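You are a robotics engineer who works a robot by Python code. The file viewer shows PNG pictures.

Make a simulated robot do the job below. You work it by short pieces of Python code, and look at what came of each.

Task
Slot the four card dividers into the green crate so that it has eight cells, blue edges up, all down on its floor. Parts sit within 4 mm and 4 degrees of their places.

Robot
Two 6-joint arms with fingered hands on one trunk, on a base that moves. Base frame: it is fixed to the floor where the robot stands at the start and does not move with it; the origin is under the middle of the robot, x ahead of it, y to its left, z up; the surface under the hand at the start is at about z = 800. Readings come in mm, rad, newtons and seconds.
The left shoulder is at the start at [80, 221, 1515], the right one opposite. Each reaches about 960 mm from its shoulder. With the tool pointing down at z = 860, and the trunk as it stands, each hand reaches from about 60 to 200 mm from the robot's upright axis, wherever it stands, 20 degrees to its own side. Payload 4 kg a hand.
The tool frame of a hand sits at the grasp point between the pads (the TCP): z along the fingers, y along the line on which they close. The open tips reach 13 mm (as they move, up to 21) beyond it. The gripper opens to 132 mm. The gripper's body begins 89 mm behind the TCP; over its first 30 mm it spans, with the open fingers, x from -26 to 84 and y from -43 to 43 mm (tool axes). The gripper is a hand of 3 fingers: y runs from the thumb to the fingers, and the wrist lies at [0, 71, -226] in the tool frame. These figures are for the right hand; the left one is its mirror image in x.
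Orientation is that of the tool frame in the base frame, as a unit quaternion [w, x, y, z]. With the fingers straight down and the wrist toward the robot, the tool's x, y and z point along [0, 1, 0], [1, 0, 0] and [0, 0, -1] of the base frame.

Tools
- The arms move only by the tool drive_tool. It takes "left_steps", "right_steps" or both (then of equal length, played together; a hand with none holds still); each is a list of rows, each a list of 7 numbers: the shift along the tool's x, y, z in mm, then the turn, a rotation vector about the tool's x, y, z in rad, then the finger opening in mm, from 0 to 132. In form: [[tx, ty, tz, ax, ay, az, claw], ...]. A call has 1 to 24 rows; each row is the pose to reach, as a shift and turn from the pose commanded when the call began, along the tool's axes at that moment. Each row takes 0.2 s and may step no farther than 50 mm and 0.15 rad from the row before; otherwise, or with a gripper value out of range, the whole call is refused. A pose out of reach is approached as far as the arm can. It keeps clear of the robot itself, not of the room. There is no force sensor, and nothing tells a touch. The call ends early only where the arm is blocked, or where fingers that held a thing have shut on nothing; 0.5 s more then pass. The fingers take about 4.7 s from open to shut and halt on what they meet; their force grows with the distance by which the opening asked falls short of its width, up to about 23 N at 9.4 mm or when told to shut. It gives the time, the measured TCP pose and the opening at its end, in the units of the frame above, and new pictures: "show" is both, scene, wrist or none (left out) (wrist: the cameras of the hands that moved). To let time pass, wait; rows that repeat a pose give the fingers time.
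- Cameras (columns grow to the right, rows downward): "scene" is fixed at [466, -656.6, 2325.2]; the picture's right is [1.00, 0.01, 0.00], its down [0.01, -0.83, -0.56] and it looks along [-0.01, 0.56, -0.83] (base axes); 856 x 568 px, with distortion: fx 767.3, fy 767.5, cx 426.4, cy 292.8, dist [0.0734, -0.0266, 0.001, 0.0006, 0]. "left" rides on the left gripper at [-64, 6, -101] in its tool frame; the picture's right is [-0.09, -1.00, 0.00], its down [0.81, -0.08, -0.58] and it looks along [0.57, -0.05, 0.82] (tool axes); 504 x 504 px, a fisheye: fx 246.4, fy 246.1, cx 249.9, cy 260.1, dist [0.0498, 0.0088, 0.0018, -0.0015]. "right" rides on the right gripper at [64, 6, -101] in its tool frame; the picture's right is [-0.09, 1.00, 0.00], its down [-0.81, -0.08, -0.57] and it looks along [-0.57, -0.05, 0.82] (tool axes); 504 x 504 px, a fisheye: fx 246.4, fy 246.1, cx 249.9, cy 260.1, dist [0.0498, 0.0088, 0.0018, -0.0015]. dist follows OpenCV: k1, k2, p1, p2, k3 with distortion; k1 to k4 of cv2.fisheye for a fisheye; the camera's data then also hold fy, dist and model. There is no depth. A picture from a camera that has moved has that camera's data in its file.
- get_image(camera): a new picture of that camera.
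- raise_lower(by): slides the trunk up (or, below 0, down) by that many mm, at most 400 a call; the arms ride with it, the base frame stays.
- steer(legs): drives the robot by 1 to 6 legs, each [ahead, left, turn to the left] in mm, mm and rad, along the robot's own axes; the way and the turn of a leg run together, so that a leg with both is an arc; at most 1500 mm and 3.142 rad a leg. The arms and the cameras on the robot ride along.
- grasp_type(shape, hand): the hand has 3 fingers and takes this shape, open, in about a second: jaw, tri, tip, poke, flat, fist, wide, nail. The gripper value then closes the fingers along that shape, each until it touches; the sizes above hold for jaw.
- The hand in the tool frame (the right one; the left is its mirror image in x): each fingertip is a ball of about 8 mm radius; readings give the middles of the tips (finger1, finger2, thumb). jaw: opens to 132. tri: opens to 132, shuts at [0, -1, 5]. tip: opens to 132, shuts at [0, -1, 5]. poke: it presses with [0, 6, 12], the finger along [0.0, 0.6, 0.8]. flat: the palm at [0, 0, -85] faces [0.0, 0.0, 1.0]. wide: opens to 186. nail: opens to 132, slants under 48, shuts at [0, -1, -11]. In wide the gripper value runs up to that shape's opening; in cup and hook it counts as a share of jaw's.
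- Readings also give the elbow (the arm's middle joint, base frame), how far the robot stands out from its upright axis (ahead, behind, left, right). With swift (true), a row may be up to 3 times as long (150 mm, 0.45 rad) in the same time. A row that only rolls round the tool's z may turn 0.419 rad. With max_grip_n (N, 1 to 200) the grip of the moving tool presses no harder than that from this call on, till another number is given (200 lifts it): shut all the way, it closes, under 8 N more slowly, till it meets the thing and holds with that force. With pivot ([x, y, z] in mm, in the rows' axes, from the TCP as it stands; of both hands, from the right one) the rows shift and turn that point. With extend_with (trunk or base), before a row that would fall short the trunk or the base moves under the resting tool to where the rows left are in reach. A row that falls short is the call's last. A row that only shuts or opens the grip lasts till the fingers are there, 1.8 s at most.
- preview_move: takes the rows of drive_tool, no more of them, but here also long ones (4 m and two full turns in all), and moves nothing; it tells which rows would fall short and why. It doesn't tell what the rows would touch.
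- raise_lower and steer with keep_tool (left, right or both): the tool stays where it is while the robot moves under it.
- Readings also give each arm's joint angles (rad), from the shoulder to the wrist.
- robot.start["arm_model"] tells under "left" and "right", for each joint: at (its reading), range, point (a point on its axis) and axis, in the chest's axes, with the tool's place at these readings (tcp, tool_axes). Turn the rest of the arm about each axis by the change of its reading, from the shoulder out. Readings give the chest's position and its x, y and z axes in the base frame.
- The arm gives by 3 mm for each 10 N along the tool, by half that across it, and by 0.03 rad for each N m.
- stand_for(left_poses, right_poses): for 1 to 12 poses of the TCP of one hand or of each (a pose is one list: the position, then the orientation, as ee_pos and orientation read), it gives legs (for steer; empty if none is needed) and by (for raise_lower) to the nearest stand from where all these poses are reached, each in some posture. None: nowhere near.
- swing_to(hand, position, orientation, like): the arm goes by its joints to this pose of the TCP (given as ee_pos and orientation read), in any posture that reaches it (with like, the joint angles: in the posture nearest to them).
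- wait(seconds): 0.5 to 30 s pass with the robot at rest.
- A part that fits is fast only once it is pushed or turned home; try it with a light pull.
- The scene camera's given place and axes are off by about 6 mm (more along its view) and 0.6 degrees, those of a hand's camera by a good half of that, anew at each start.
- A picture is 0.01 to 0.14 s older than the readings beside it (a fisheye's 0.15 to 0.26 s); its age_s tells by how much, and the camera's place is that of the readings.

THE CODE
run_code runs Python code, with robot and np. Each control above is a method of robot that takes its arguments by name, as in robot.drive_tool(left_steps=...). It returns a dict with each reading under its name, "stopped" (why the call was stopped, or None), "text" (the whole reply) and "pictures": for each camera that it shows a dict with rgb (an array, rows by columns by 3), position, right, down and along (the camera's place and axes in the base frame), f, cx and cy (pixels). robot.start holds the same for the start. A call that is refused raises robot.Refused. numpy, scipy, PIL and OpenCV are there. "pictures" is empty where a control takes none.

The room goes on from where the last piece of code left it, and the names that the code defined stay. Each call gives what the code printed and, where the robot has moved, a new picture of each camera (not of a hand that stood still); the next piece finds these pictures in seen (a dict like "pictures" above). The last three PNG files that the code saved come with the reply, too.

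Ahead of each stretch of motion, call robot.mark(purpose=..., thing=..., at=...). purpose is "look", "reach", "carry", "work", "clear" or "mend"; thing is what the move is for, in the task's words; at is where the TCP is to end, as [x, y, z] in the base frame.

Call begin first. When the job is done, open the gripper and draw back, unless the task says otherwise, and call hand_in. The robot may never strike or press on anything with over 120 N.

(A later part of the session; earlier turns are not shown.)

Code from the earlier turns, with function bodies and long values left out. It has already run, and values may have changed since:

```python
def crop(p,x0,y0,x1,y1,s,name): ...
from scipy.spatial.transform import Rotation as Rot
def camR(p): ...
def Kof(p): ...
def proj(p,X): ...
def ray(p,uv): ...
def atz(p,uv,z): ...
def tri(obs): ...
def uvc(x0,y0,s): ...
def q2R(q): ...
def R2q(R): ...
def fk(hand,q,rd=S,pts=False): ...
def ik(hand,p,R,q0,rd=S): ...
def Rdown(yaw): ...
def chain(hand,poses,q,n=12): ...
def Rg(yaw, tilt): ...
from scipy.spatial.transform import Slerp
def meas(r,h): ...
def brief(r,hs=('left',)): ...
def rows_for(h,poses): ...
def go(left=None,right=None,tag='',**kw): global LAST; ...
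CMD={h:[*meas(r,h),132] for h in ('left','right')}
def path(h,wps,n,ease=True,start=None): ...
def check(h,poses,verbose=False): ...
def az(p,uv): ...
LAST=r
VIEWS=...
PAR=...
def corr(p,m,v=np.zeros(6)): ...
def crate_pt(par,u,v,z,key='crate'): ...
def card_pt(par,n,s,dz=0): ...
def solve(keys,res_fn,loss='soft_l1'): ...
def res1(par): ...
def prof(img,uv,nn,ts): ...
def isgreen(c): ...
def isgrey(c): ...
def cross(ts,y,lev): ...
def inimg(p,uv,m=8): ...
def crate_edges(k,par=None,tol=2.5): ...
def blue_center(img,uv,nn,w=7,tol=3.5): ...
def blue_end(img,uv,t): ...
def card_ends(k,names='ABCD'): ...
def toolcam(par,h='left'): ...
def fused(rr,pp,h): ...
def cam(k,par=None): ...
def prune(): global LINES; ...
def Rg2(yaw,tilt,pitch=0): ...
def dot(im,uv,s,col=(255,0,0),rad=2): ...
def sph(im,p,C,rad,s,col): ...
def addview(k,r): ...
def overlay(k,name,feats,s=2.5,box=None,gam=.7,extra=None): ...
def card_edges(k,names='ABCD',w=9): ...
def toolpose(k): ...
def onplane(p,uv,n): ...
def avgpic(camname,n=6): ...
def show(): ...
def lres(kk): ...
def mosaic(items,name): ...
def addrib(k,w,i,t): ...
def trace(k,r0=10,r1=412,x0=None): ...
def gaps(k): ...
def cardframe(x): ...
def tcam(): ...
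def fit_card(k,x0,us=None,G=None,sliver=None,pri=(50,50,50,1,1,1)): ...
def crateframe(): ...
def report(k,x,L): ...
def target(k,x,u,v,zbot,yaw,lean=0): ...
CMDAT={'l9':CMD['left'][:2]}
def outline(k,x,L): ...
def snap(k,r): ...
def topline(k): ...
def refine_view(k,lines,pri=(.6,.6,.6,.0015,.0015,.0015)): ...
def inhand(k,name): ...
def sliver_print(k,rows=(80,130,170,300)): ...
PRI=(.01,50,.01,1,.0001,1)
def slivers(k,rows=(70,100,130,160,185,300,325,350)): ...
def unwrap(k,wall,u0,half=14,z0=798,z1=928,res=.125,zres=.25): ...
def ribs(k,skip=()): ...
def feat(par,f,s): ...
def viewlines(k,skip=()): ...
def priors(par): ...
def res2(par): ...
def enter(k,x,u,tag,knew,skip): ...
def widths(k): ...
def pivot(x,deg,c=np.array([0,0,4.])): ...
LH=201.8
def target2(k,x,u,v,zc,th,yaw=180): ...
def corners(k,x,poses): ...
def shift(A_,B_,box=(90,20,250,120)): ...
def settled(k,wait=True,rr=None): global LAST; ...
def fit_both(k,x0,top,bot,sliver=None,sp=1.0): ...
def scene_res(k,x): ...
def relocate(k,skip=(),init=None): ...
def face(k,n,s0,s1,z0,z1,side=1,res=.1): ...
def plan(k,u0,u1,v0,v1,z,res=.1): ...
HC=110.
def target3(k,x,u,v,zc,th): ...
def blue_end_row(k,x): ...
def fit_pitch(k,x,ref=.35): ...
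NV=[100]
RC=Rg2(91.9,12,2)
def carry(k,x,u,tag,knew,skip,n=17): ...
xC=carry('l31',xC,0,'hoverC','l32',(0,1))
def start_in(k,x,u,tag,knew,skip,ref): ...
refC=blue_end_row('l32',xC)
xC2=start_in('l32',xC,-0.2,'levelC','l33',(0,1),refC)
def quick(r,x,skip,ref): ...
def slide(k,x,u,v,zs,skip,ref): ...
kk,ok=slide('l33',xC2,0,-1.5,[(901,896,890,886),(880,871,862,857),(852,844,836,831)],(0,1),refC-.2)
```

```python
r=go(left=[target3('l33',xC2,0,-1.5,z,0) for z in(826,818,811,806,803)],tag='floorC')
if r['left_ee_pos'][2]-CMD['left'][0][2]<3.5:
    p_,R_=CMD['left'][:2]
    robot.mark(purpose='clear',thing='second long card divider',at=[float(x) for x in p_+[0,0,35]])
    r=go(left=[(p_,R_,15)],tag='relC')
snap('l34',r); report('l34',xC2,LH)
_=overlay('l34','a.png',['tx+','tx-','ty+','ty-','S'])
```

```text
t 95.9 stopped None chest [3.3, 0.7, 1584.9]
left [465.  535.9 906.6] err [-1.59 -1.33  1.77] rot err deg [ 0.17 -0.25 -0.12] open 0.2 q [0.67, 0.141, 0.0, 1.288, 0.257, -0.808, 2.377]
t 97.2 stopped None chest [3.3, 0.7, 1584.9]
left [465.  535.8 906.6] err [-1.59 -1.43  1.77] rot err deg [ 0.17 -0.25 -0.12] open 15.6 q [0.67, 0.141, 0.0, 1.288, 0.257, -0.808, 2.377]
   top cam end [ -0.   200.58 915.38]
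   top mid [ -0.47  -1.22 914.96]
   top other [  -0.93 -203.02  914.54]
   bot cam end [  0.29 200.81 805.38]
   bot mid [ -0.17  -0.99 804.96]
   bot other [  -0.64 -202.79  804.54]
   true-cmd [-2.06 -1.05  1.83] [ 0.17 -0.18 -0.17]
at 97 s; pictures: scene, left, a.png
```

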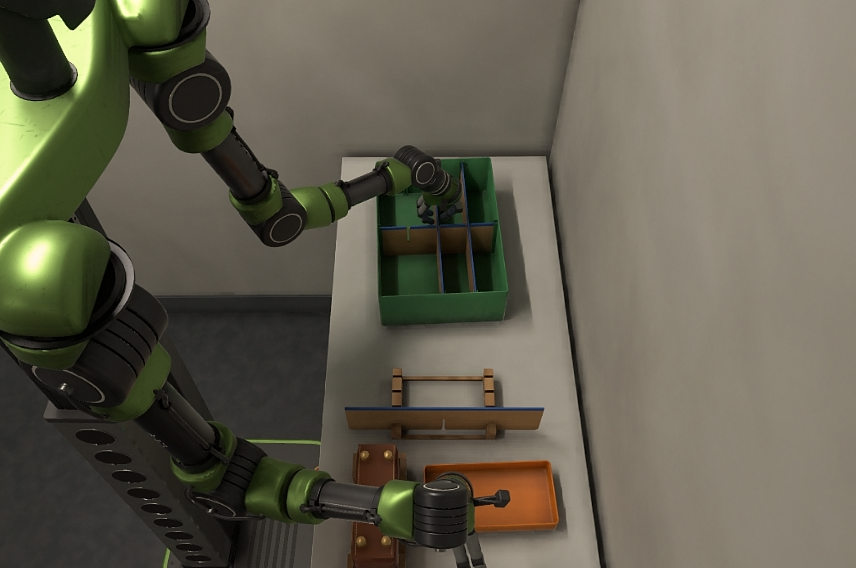

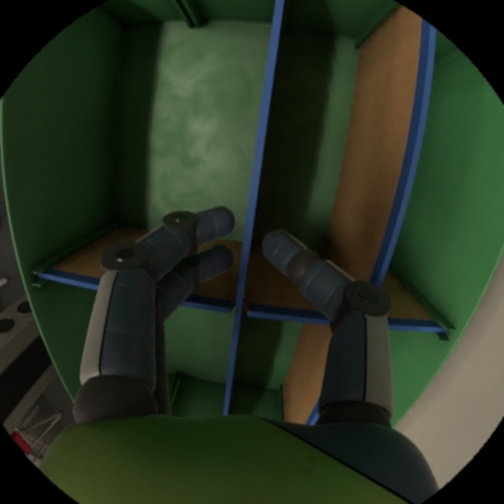

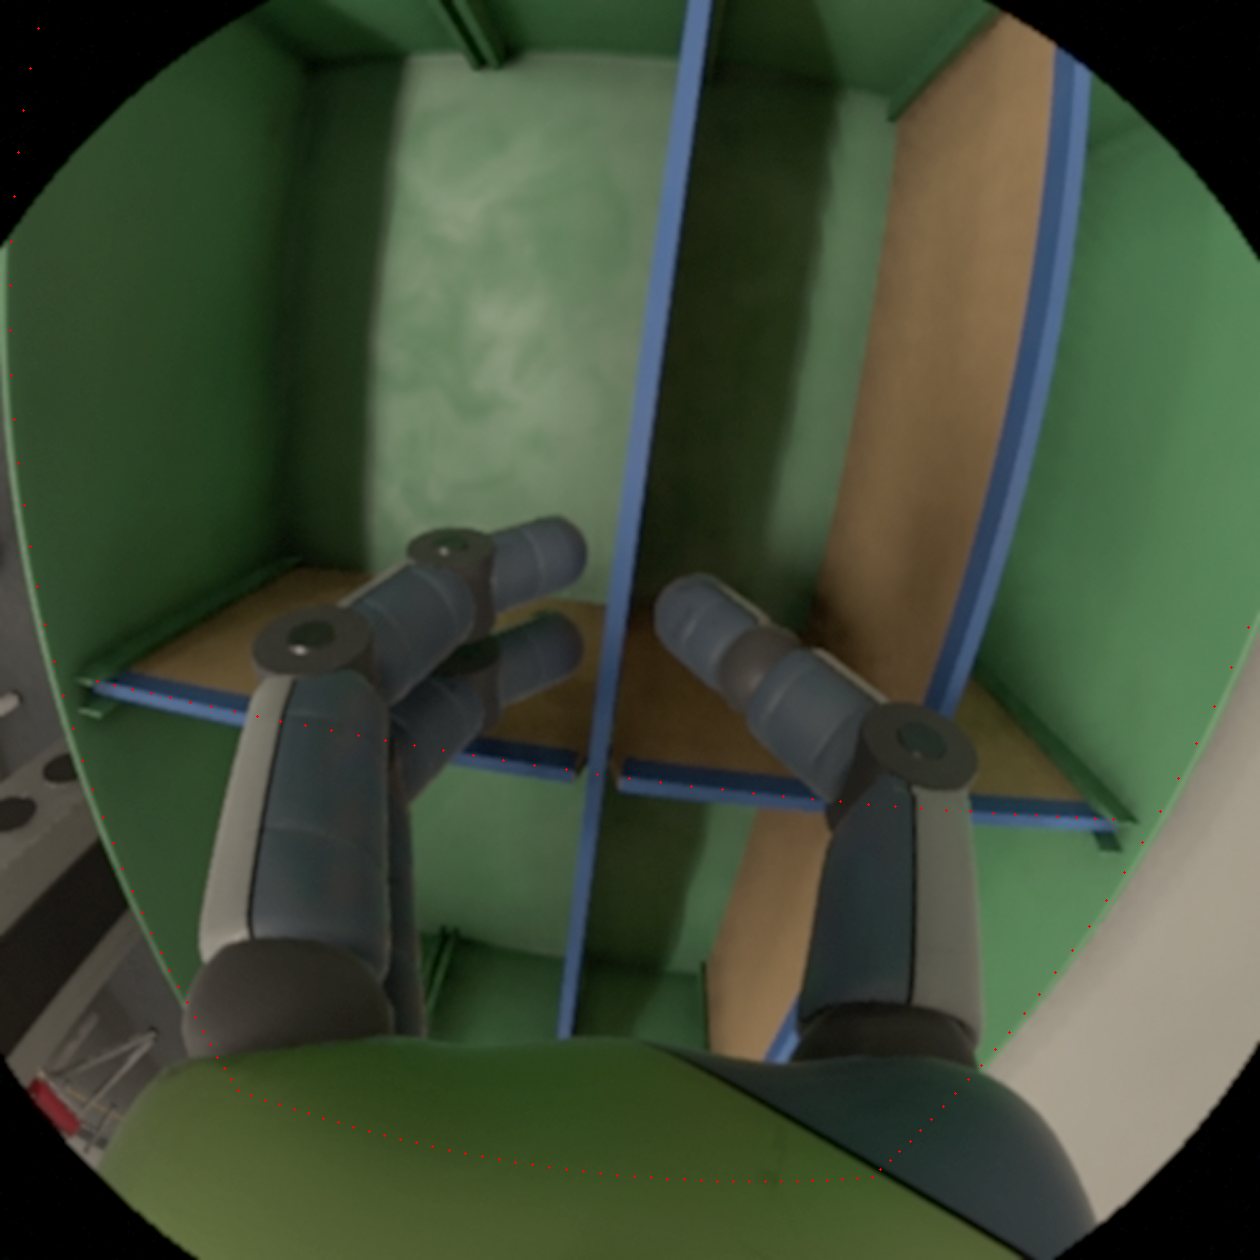

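```python
p_,R_=CMD['left'][:2]
robot.mark(purpose='reach',thing='third long card divider',at=[520,22,909])
pl=path('left',[(p_+[0,0,30],R_,15),(p_+[3,-40,68],Slerp([0,1],Rot.from_matrix([R_,RC]))(.1).as_matrix(),15),([517,76,978],RC,15),([522,23.5,942],RC,15)],21); check('left',pl)
pv=robot.preview_move(left_steps=rows_for('left',pl))['text']; print(pv)
if pv.startswith('every row'):
    r=go(left=pl,tag='preD'); snap('l35',r); co=topline('l35'); print(toolpose('l35')[0])
    _=overlay('l35','a.png',['D','ty-','by-'])
    _=overlay('s35','b.png',['tx+','tx-','ty+','ty-','D'],s=4,box=(330,150,560,445))
```

```text
left min [-0.33 -0.09  0.    1.31  0.24 -1.32  1.7 ] max [ 0.67  0.15  0.    1.75  0.61 -0.84  2.4 ] step 37.1 0.099
every row is in reach
left fingertips at the last pose, as now bent (base frame): [[533.0, 38.0, 941.0], [509.0, 37.0, 936.0], [522.0, 7.0, 938.0]]
t 102.0 stopped None chest [3.0, -0.7, 1584.2]
left [520.3  22.9 942.3] err [-1.7 -0.6  0.3] rot err deg [0.33 0.14 0.  ] open 16.0 q [-0.342, 0.091, 0.0, 1.454, 0.586, -1.164, 1.742]
top line y at 519: 21.06 yaw 1.16 sd 0.16
[520.34  22.38 942.76]
at 102 s; pictures: scene, left, a.png, b.png
```

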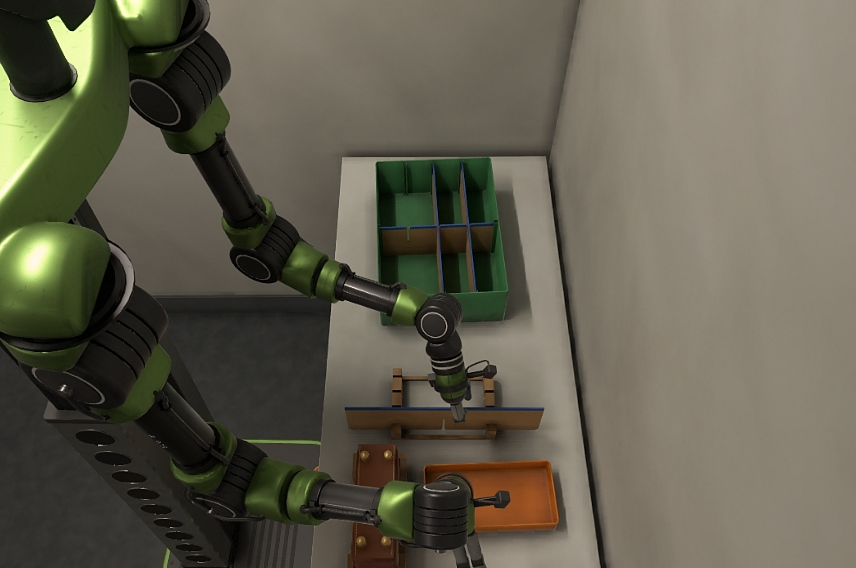

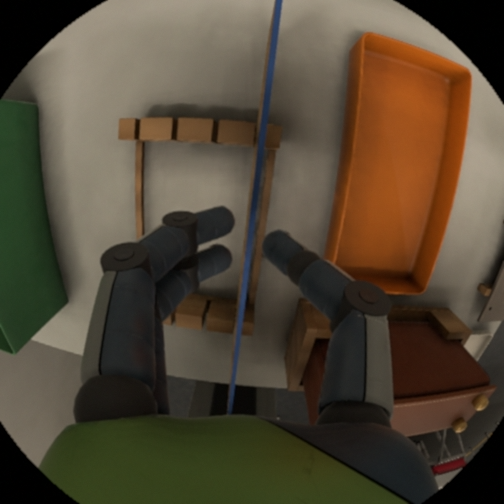

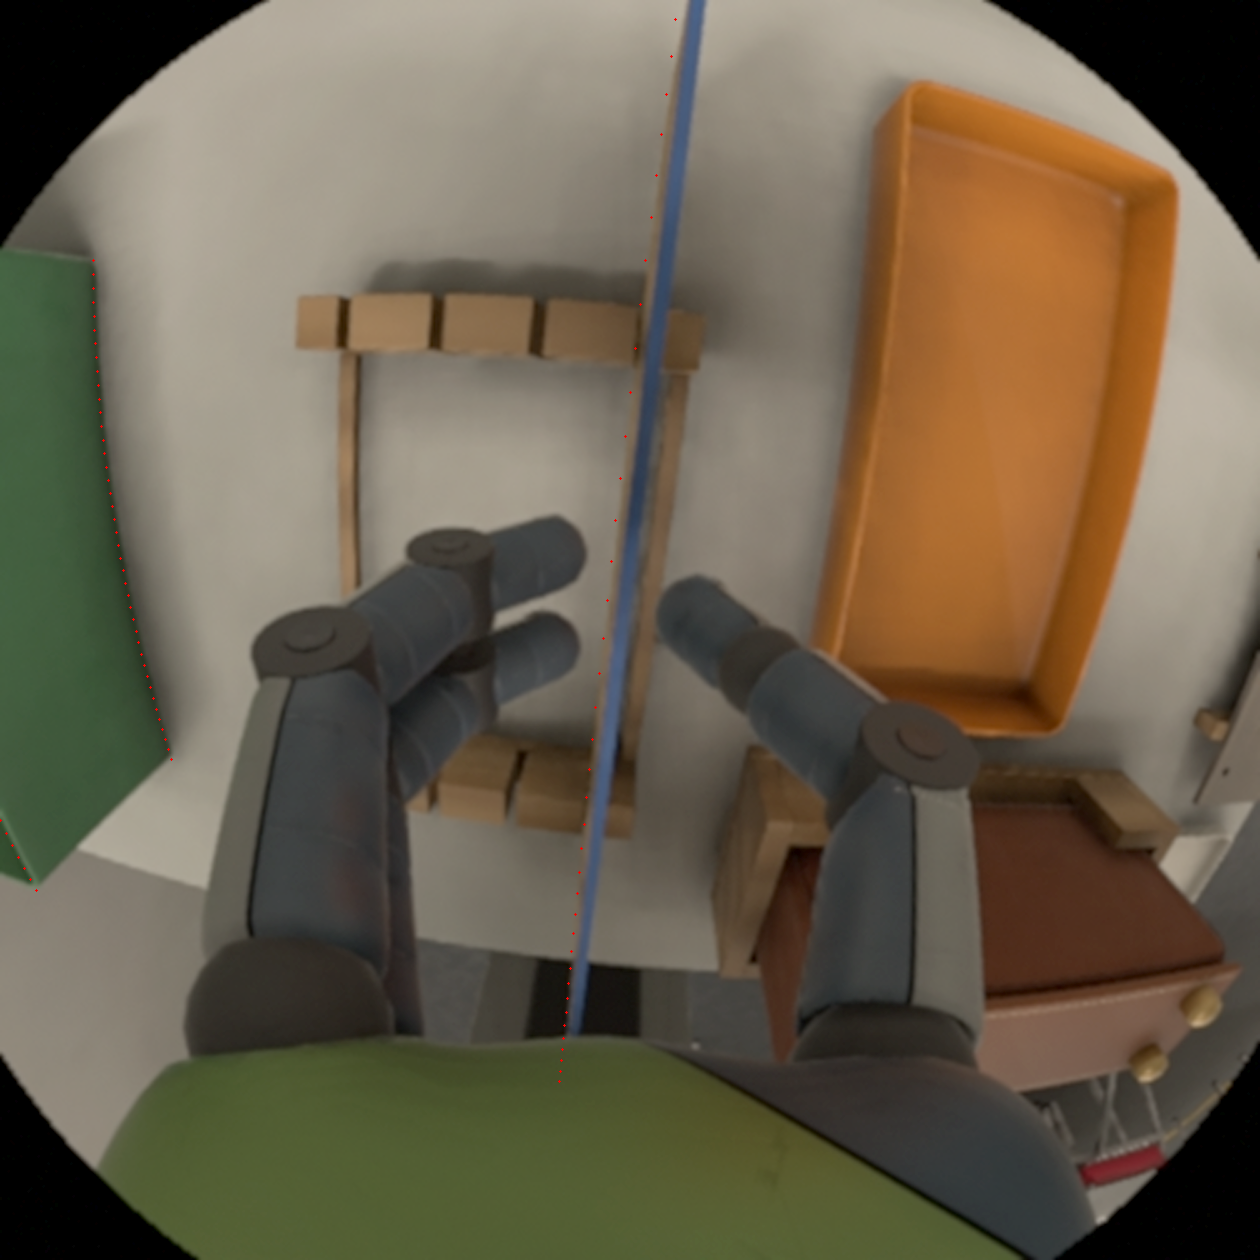

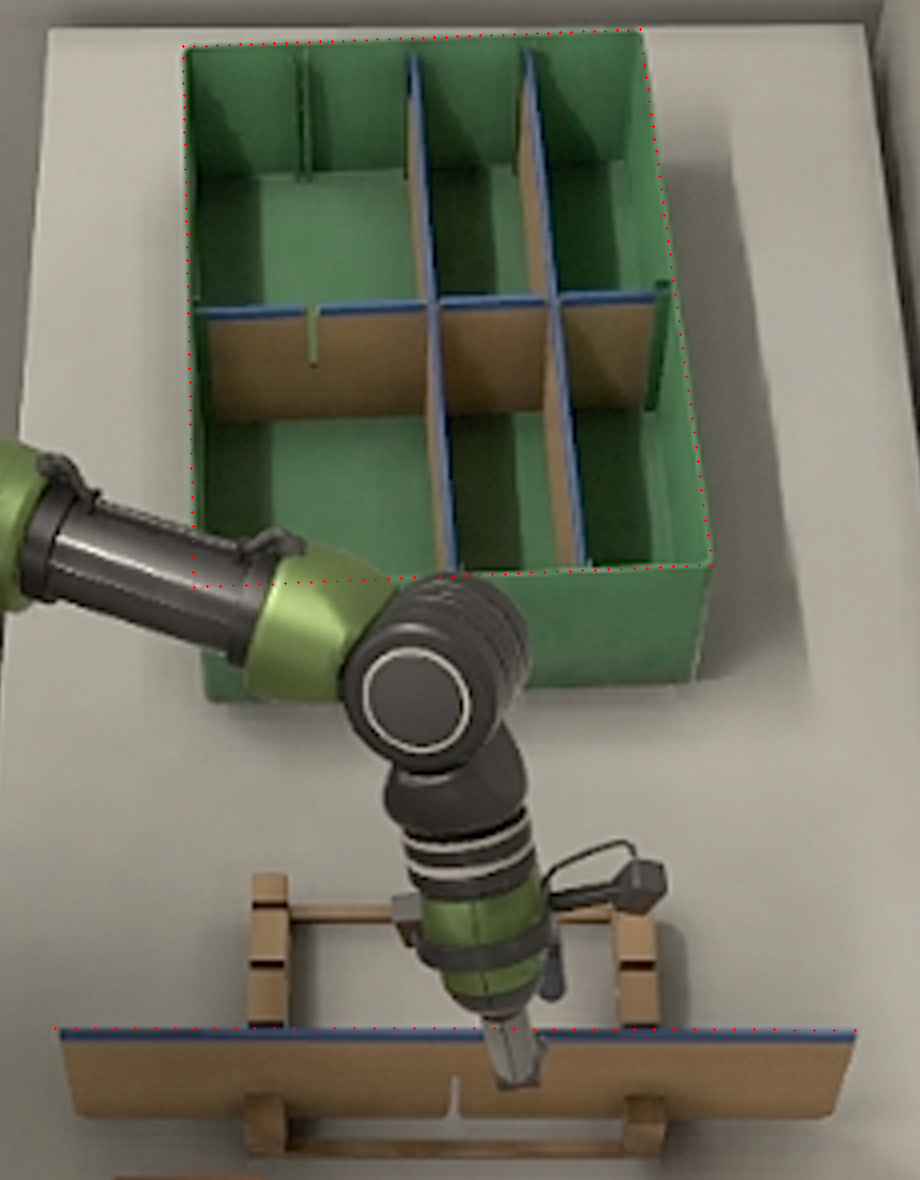

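```python
p_=CMD['left'][0]; pg=p_+[0,2.3,0]; pg[2]=909.5
r=go(left=[(p_+[0,dy,-dz],RC,g_) for dy,dz,g_ in((-.4,4,15),(-1,12,15),(-1,21,15),(0,29,15),(1.8,32.5,11))]+[(pg,RC,0)],tag='gripD'); snap('l36',r); print(r['left_fingertips'])
_=overlay('l36','a.png',['D','ty-','by-'])
xD=inhand('l36','D')
if r['left_fingertips'][0][1]-r['left_fingertips'][2][1]<20 and r['left_ee_pos'][2]<913:
    robot.mark(purpose='carry',thing='third long card divider',at=[393,531,905])
    r=go(left=path('left',[(pg+[0,0,134],RC,0)],8),tag='liftD'); snap('l37',r); VIEWS['s37'][1]['rgb']=avgpic('scene',4)
    sliver_print('l37',(80,110,190))
    xD=fit_card('l37',xD,pri=(.01,50,.01,.001,.0001,1))
    _=overlay('s37','b.png',[],s=6,box=(330,340,560,440),extra=outline('l37',xD,LH))
```

```text
t 104.6 stopped None chest [3.0, -0.5, 1584.2]
left [520.9  25.6 910.9] err [-1.1 -0.2  1.4] rot err deg [0.33 0.14 0.  ] open 0.3 q [-0.335, 0.106, 0.0, 1.339, 0.618, -1.084, 1.67]
[[-12.1, 7.2, 4.9], [12.1, 8.4, 5.0], [0.0, -6.6, 2.2]]
top line y at 519: 25.82 yaw 1.17 sd 0.11
tcp [520.49  25.27 910.27]
[ 32.54   1.67 -15.66] [ 3.3  11.75  1.21]
t 106.7 stopped None chest [2.9, -0.6, 1584.2]
left [ 520.8   24.2 1045.1] err [-1.2 -1.6  1.6] rot err deg [ 0.22  0.03 -0.01] open 0.2 q [-0.337, 0.089, 0.0, 1.751, 0.545, -1.414, 1.901]
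80 258
[[126 127 123 104  71  44  36  35  35  35  37  44  60  79  92 109 126 131 130 130 131]
 [118 119 117 102  76  56  52  54  54  54  52  53  58  66  74  93 114 122 121 121 121]
 [102 105 107 101  87  78  79  83  84  83  80  74  67  60  58  74  96 105 105 105 106]]
110 254
[[129 129 125 104  69  40  30  29  30  30  32  40  57  74  89 112 133 139 137 137 137]
 [119 120 118 101  71  48  43  44  45  44  44  45  52  58  70  94 119 127 127 127 127]
 [104 105 106  97  77  65  64  67  69  68  66  61  57  51  53  76 101 110 110 111 110]]
190 243
[[142 142 142 135 106  66  34  25  25  26  28  32  48  69  84  96 105 113 118 121 118]
 [132 132 133 127 102  67  40  35  36  37  37  37  45  57  66  75  81  85  87  88  86]
 [114 114 116 114  95  70  51  51  54  55  54  50  50  52  51  54  56  58  58  58  57]]
card in tool [ 32.54   2.77 -15.66] deg [ 3.3  11.75  1.84] cost 9.0
at 107 s; pictures: scene, left, a.png, b.png
```

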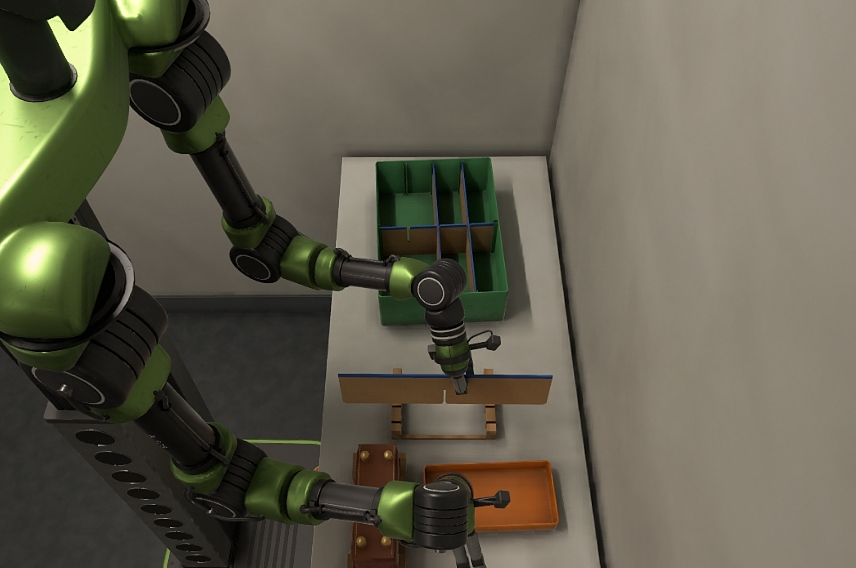

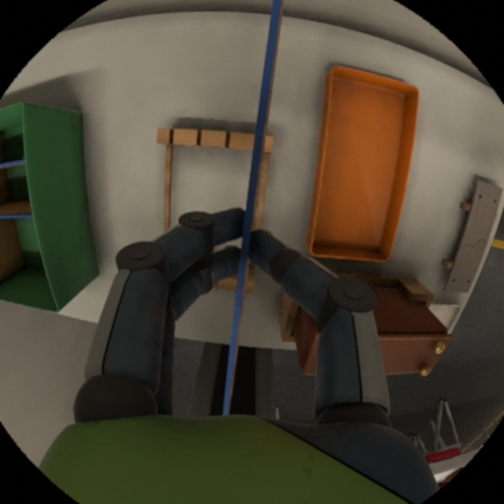

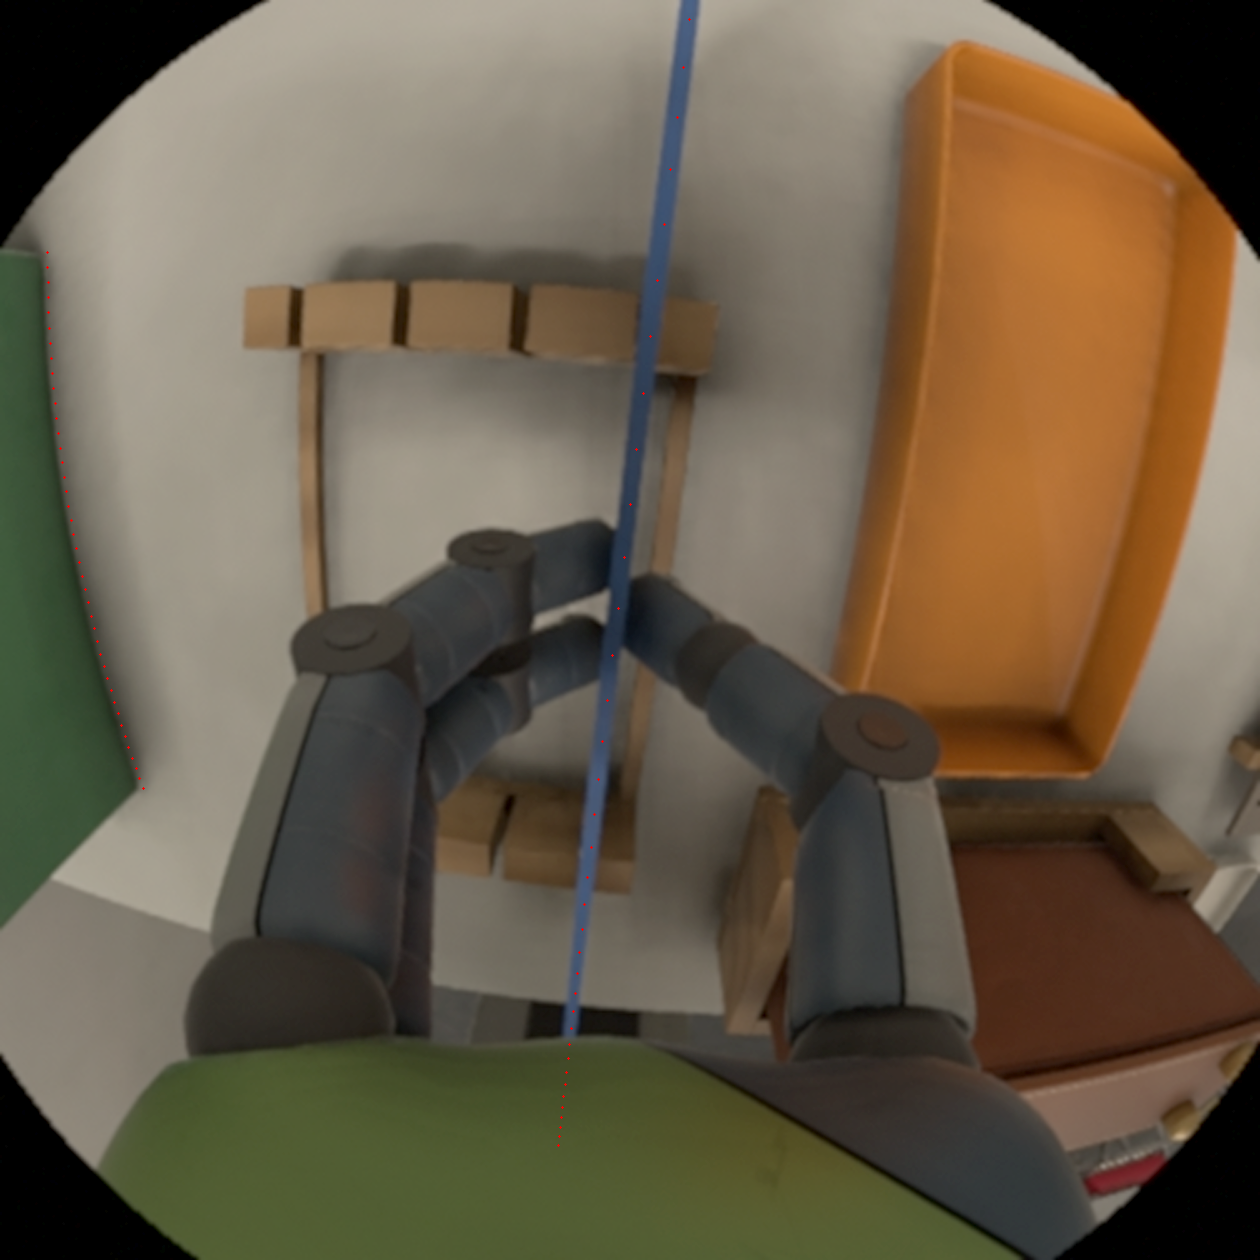

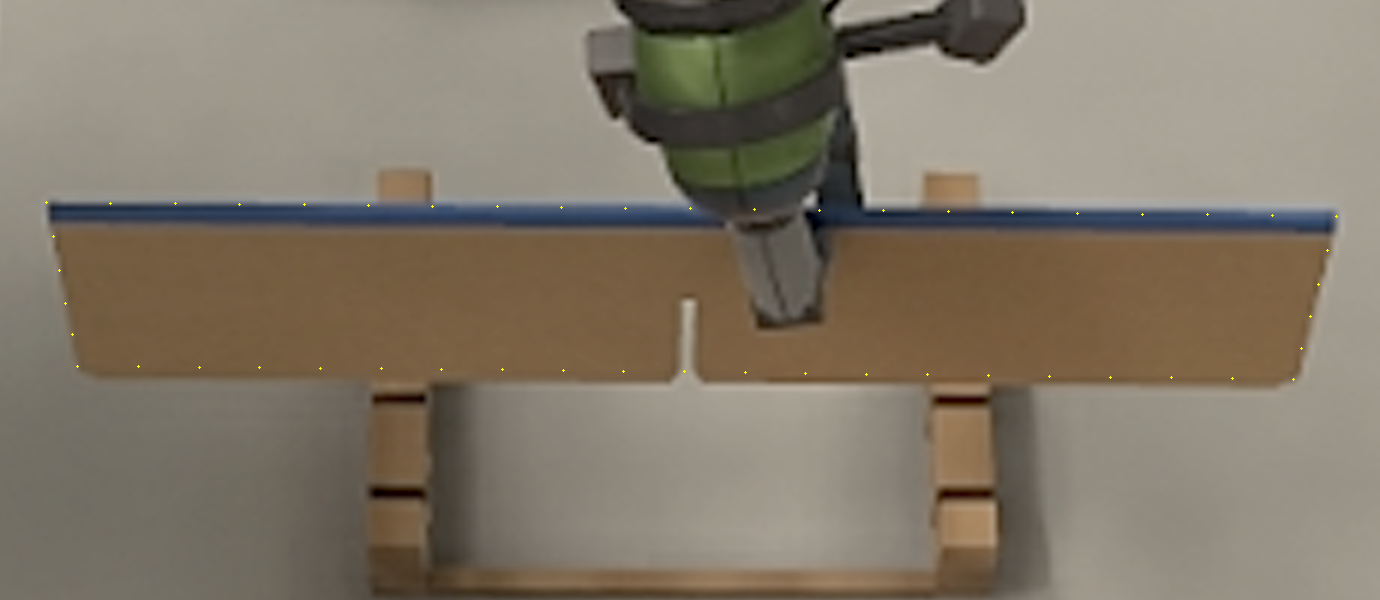

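```python
xD=pivot(xD,-.4); xD=fit_card('l37',xD,sliver=[(80,3.0),(110,2.9)],pri=PRI)
xD=carry('l37',xD,-72,'hoverD','l38',(-1,0,1),18)
```

```text
card in tool [ 32.68   2.78 -15.43] deg [ 4.23 11.35  1.83] cost 9.0
[ 395.42  531.79 1039.52]
left min [-0.3  -0.17  0.    1.76  0.22 -1.41  1.91] max [ 0.76  0.08  0.    2.06  0.55 -1.21  2.39] step 31.7 0.099
lowest [942, 944, 946, 948, 949, 950, 951, 951, 950, 949, 948, 946, 943, 941, 938, 934, 931, 928]
every row is in reach
left fingertips at the last pose, as now bent (base frame): [[385.0, 543.0, 1039.0], [386.0, 519.0, 1033.0], [399.0, 532.0, 1037.0]]
t 111.1 stopped None chest [3.2, 0.4, 1584.4]
left [ 394.5  530.9 1041.6] err [-0.92 -0.89  2.08] rot err deg [ 0.14  0.06 -0.02] open 0.0 q [0.759, -0.037, 0.0, 1.883, 0.223, -1.22, 2.386]
crate moved [0.03 7.63] 0.6742346372695083 view [-0.03  0.21  1.71] [-0.47 -0.55  0.44] cost 5.5
   l38 ty+ 29 -0.08; l38 ty- 3 -0.06; l38 S 10 -0.00; s38 tx- 9 0.00; s38 ty+ 3 0.04; s38 by- 30 -0.10
sliver [(70, 4.01), (100, 4.03), (130, 4.07), (160, 4.02), (185, 4.16), (300, 4.02), (325, 4.1), (350, 3.95)]
card in tool [ 32.68   2.66 -15.43] deg [ 4.92 11.35  1.86] cost 10.0
   top cam end [ -71.25  200.02 1054.95]
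   top mid [ -71.71   -1.6  1046.55]
   top other [ -72.17 -203.22 1038.15]
   bot cam end [-70.08 204.6  945.05]
   bot mid [-70.53   2.98 936.65]
   bot other [ -70.99 -198.65  928.25]
   true-cmd [-1.36 -1.14 -0.29] [-0.04  0.12  0.04]
l38 pivot 0.59
l38 top right edge 1.88  bottom left edge -1.40  end right edge 1.71  blue end row [-0.45]
at 112 s; pictures: scene, left, a.png, c.png
```

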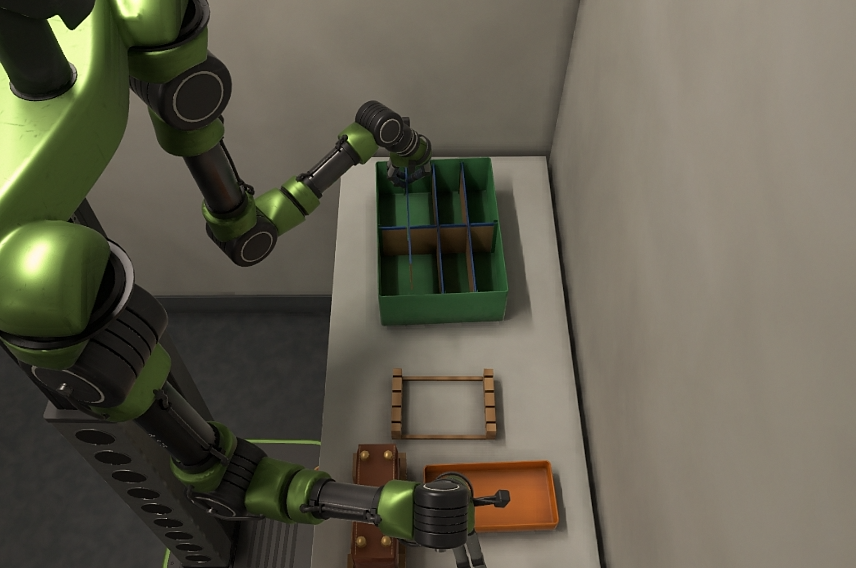

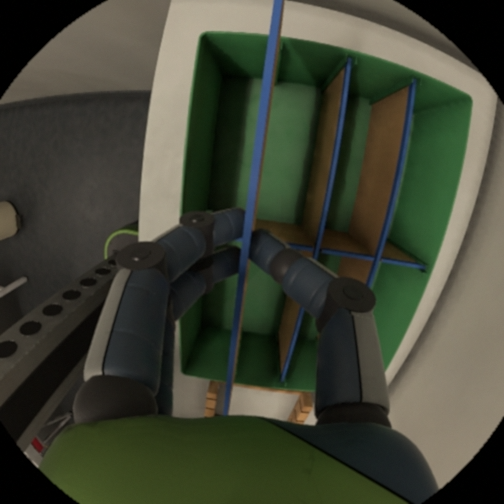

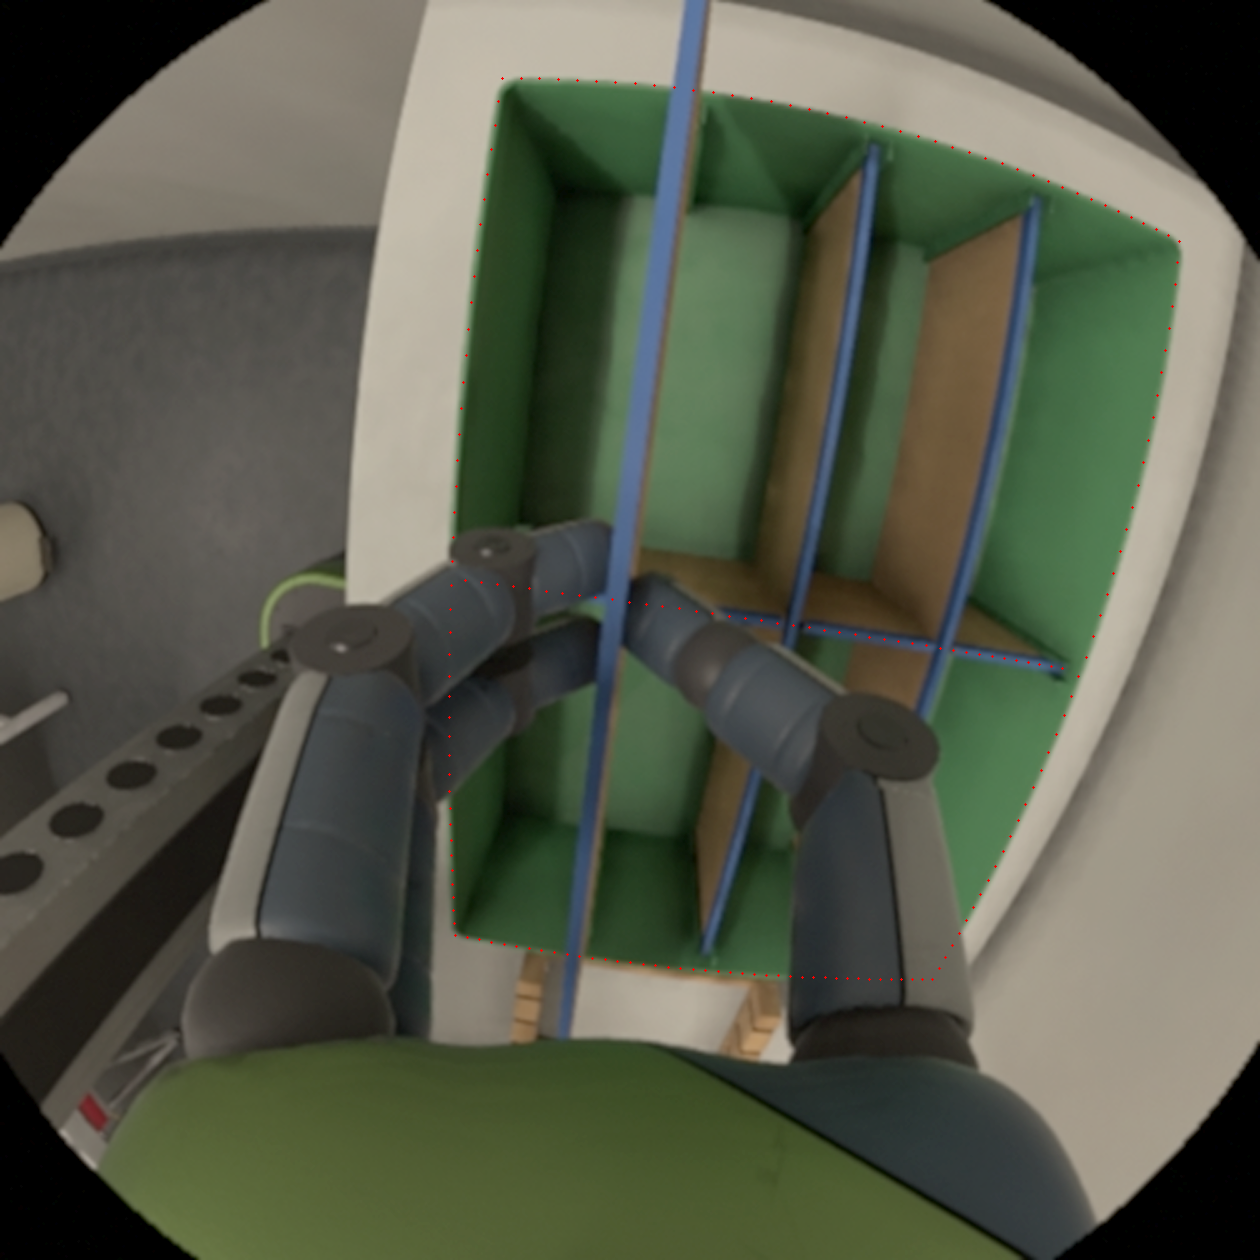

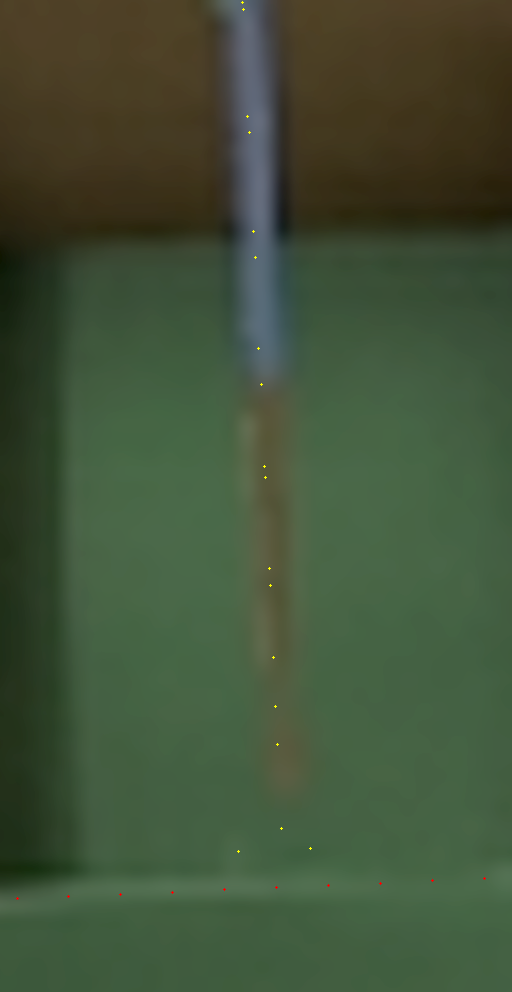

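```python
_feat2=feat
for n_,u_ in(('P',72.),('Q',0.),('T',-72.)): PAR[n_]=np.array([u_,0.,0.,0.]) # u, u slope, dz, dz slope
def feat(par,f,s):
    if f in('P','Q','T'):
        s=np.asarray(s,float); q=par[f]; return crate_pt(par,q[0]+q[1]*s,s*LH,par['S'][2]+q[2]+q[3]*s)
    return _feat2(par,f,s)
def viewlines(k,skip=()):
    return [l for l in crate_edges(k) if l[1] in('ty+','ty-')]+ribs(k,skip)+card_edges(k,'SPQ',8)
relocate('l38',(-1,0,1)); report('l38',xD,LH); fit_pitch('l38',xD)
refD=blue_end_row('l38',xD); print(refD)
o_,R=cardframe(xD); pt,Rt=toolpose('l38'); oc,Rcr=crateframe(); um=(Rcr.T@(pt+Rt@(o_+R@[0,0,HC])-oc))[0]
if abs(um+70.5)<1.5:
    xD2=start_in('l38',xD,-72,'levelD','l39',(-1,0,1),refD)
```

```text
crate moved [-0.11  7.61] 0.6258069418174438 view [0.08 0.26 1.74] [-0.44 -0.3   0.42] cost 6.5
   l38 ty+ 29 -0.07; l38 ty- 3 -0.10; l38 S 10 0.04; l38 P 23 -0.02; l38 Q 28 0.03; s38 tx- 9 0.02; s38 ty+ 3 0.06; s38 by- 30 -0.10
   top cam end [ -71.16  199.92 1054.94]
   top mid [ -71.42   -1.7  1046.52]
   top other [ -71.68 -203.33 1038.1 ]
   bot cam end [-69.96 204.51 945.04]
   bot mid [-70.22   2.89 936.62]
   bot other [ -70.49 -198.74  928.21]
   true-cmd [-1.22 -1.17 -0.31] [-0.04  0.11  0.05]
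l38 pivot 0.61
-0.39158369482237276
t 114.9 stopped None chest [3.3, 0.6, 1584.4]
left [ 393.7  531.4 1005.7] err [-1.03  0.1   0.68] rot err deg [ 0.26 -0.02 -0.04] open 0.0 q [0.773, -0.031, 0.0, 1.785, 0.262, -1.161, 2.36]
crate moved [-0.31  7.7 ] 0.5636018944339749 view [0.34 0.63 1.49] [0.03 0.06 0.45] cost 7.5
   l39 ty+ 16 -0.03; l39 ty- 13 -0.14; l39 S 11 0.12; l39 P 25 -0.02; l39 Q 31 0.06; s39 tx- 8 0.08; s39 ty+ 3 0.09; s39 by- 31 -0.13
sliver [(70, 4.09), (130, 3.91), (325, 4.1), (350, 3.7)]
card in tool [ 32.68   2.49 -15.43] deg [ 4.98 11.35  1.83] cost 8.6
l39 pivot 0.16
   top cam end [ -71.58  199.29 1014.27]
   top mid [ -71.56   -2.51 1013.17]
   top other [ -71.53 -204.31 1012.06]
   bot cam end [-70.97 199.89 904.28]
   bot mid [-70.95  -1.9  903.17]
   bot other [ -70.92 -203.7   902.06]
   true-cmd [-1.01 -1.65 -0.43] [ 0.29 -0.12 -0.04]
   top cam end [ -71.62  199.32 1013.82]
   top mid [ -71.55   -2.47 1013.26]
   top other [ -71.48 -204.27 1012.71]
   bot cam end [-71.   199.63 903.82]
   bot mid [-70.93  -2.17 903.27]
   bot other [ -70.86 -203.97  902.71]
   true-cmd [-1.01 -1.65 -0.43] [ 0.29 -0.12 -0.04]
at 115 s; pictures: scene, left, a.png, c.png
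```

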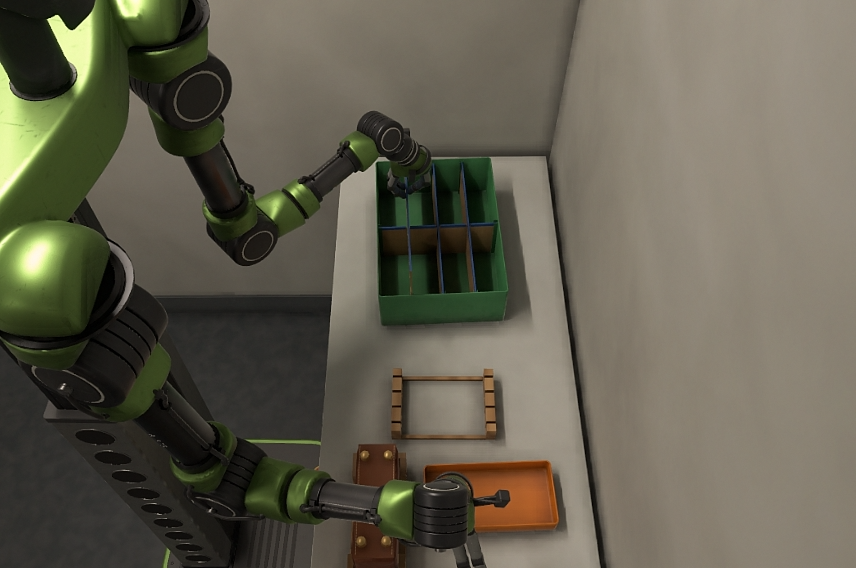

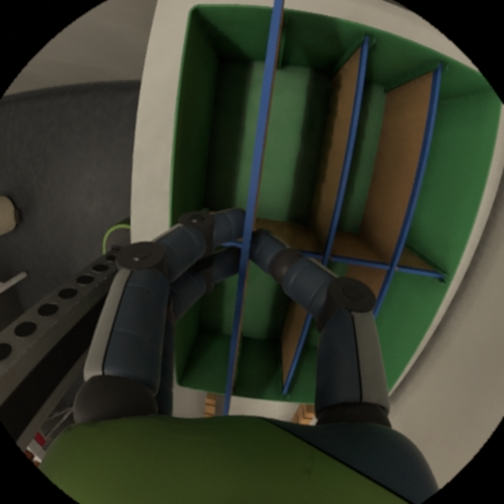

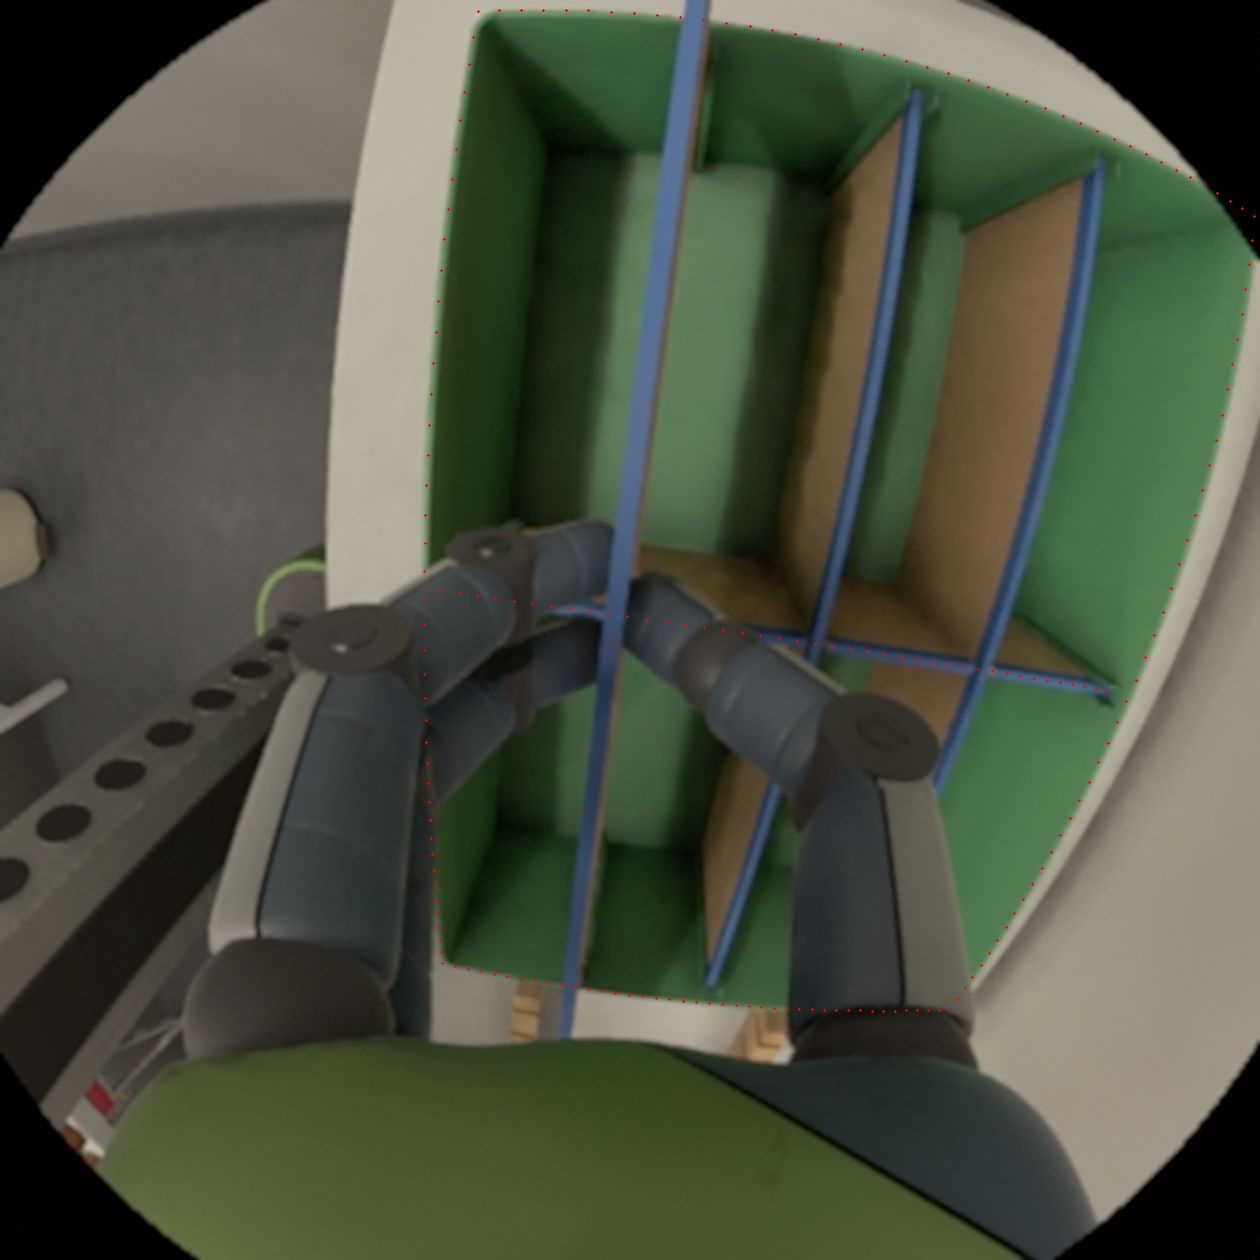

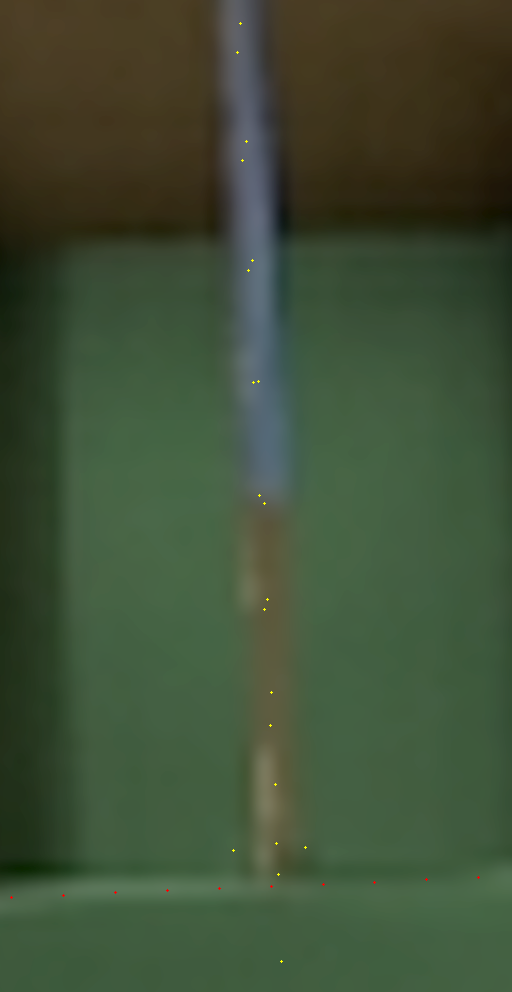

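```python
kk,ok=slide('l39',xD2,-71.8,-1.1,[(902,897,891,886),(880,871,862,857),(852,844,836,831)],(-1,0,1),refD+.5)
_=overlay('s'+kk[1:],'b.png',['tx+','tx-','ty+','ty-','by-'],s=7,box=(365,150,520,335),extra=outline(kk,xD2,LH))
```

```text
t 116.7 stopped None chest [3.3, 0.6, 1584.4]
left [391.9 531.  989.2] err [-2.45 -1.64  1.55] rot err deg [ 0.19 -0.41 -0.11] open 0.0 q [0.78, -0.031, 0.0, 1.735, 0.276, -1.121, 2.34]
l107 pivot 0.30
   free bottom mid [-72.73  -1.55 887.81] top mid [-73.22  -1.08 997.81]
t 118.0 stopped None chest [3.4, 0.6, 1584.4]
left [392.5 531.4 958.8] err [-1.85 -1.24  0.15] rot err deg [ 0.19 -0.41 -0.11] open 0.0 q [0.78, -0.028, 0.0, 1.646, 0.288, -1.038, 2.313]
l108 pivot 0.29
   free bottom mid [-72.17  -0.56 857.74] top mid [-72.59  -0.14 967.74]
t 119.3 stopped None chest [3.3, 0.6, 1584.4]
left [392.8 532.5 933.1] err [-1.55 -0.14  0.45] rot err deg [ 0.19 -0.41 -0.11] open 0.0 q [0.78, -0.021, 0.0, 1.564, 0.302, -0.967, 2.288]
l109 pivot 0.09
   free bottom mid [-71.83  -0.4  832.88] top mid [-72.28   0.03 942.88]
at 119 s; pictures: scene, left, b.png
```

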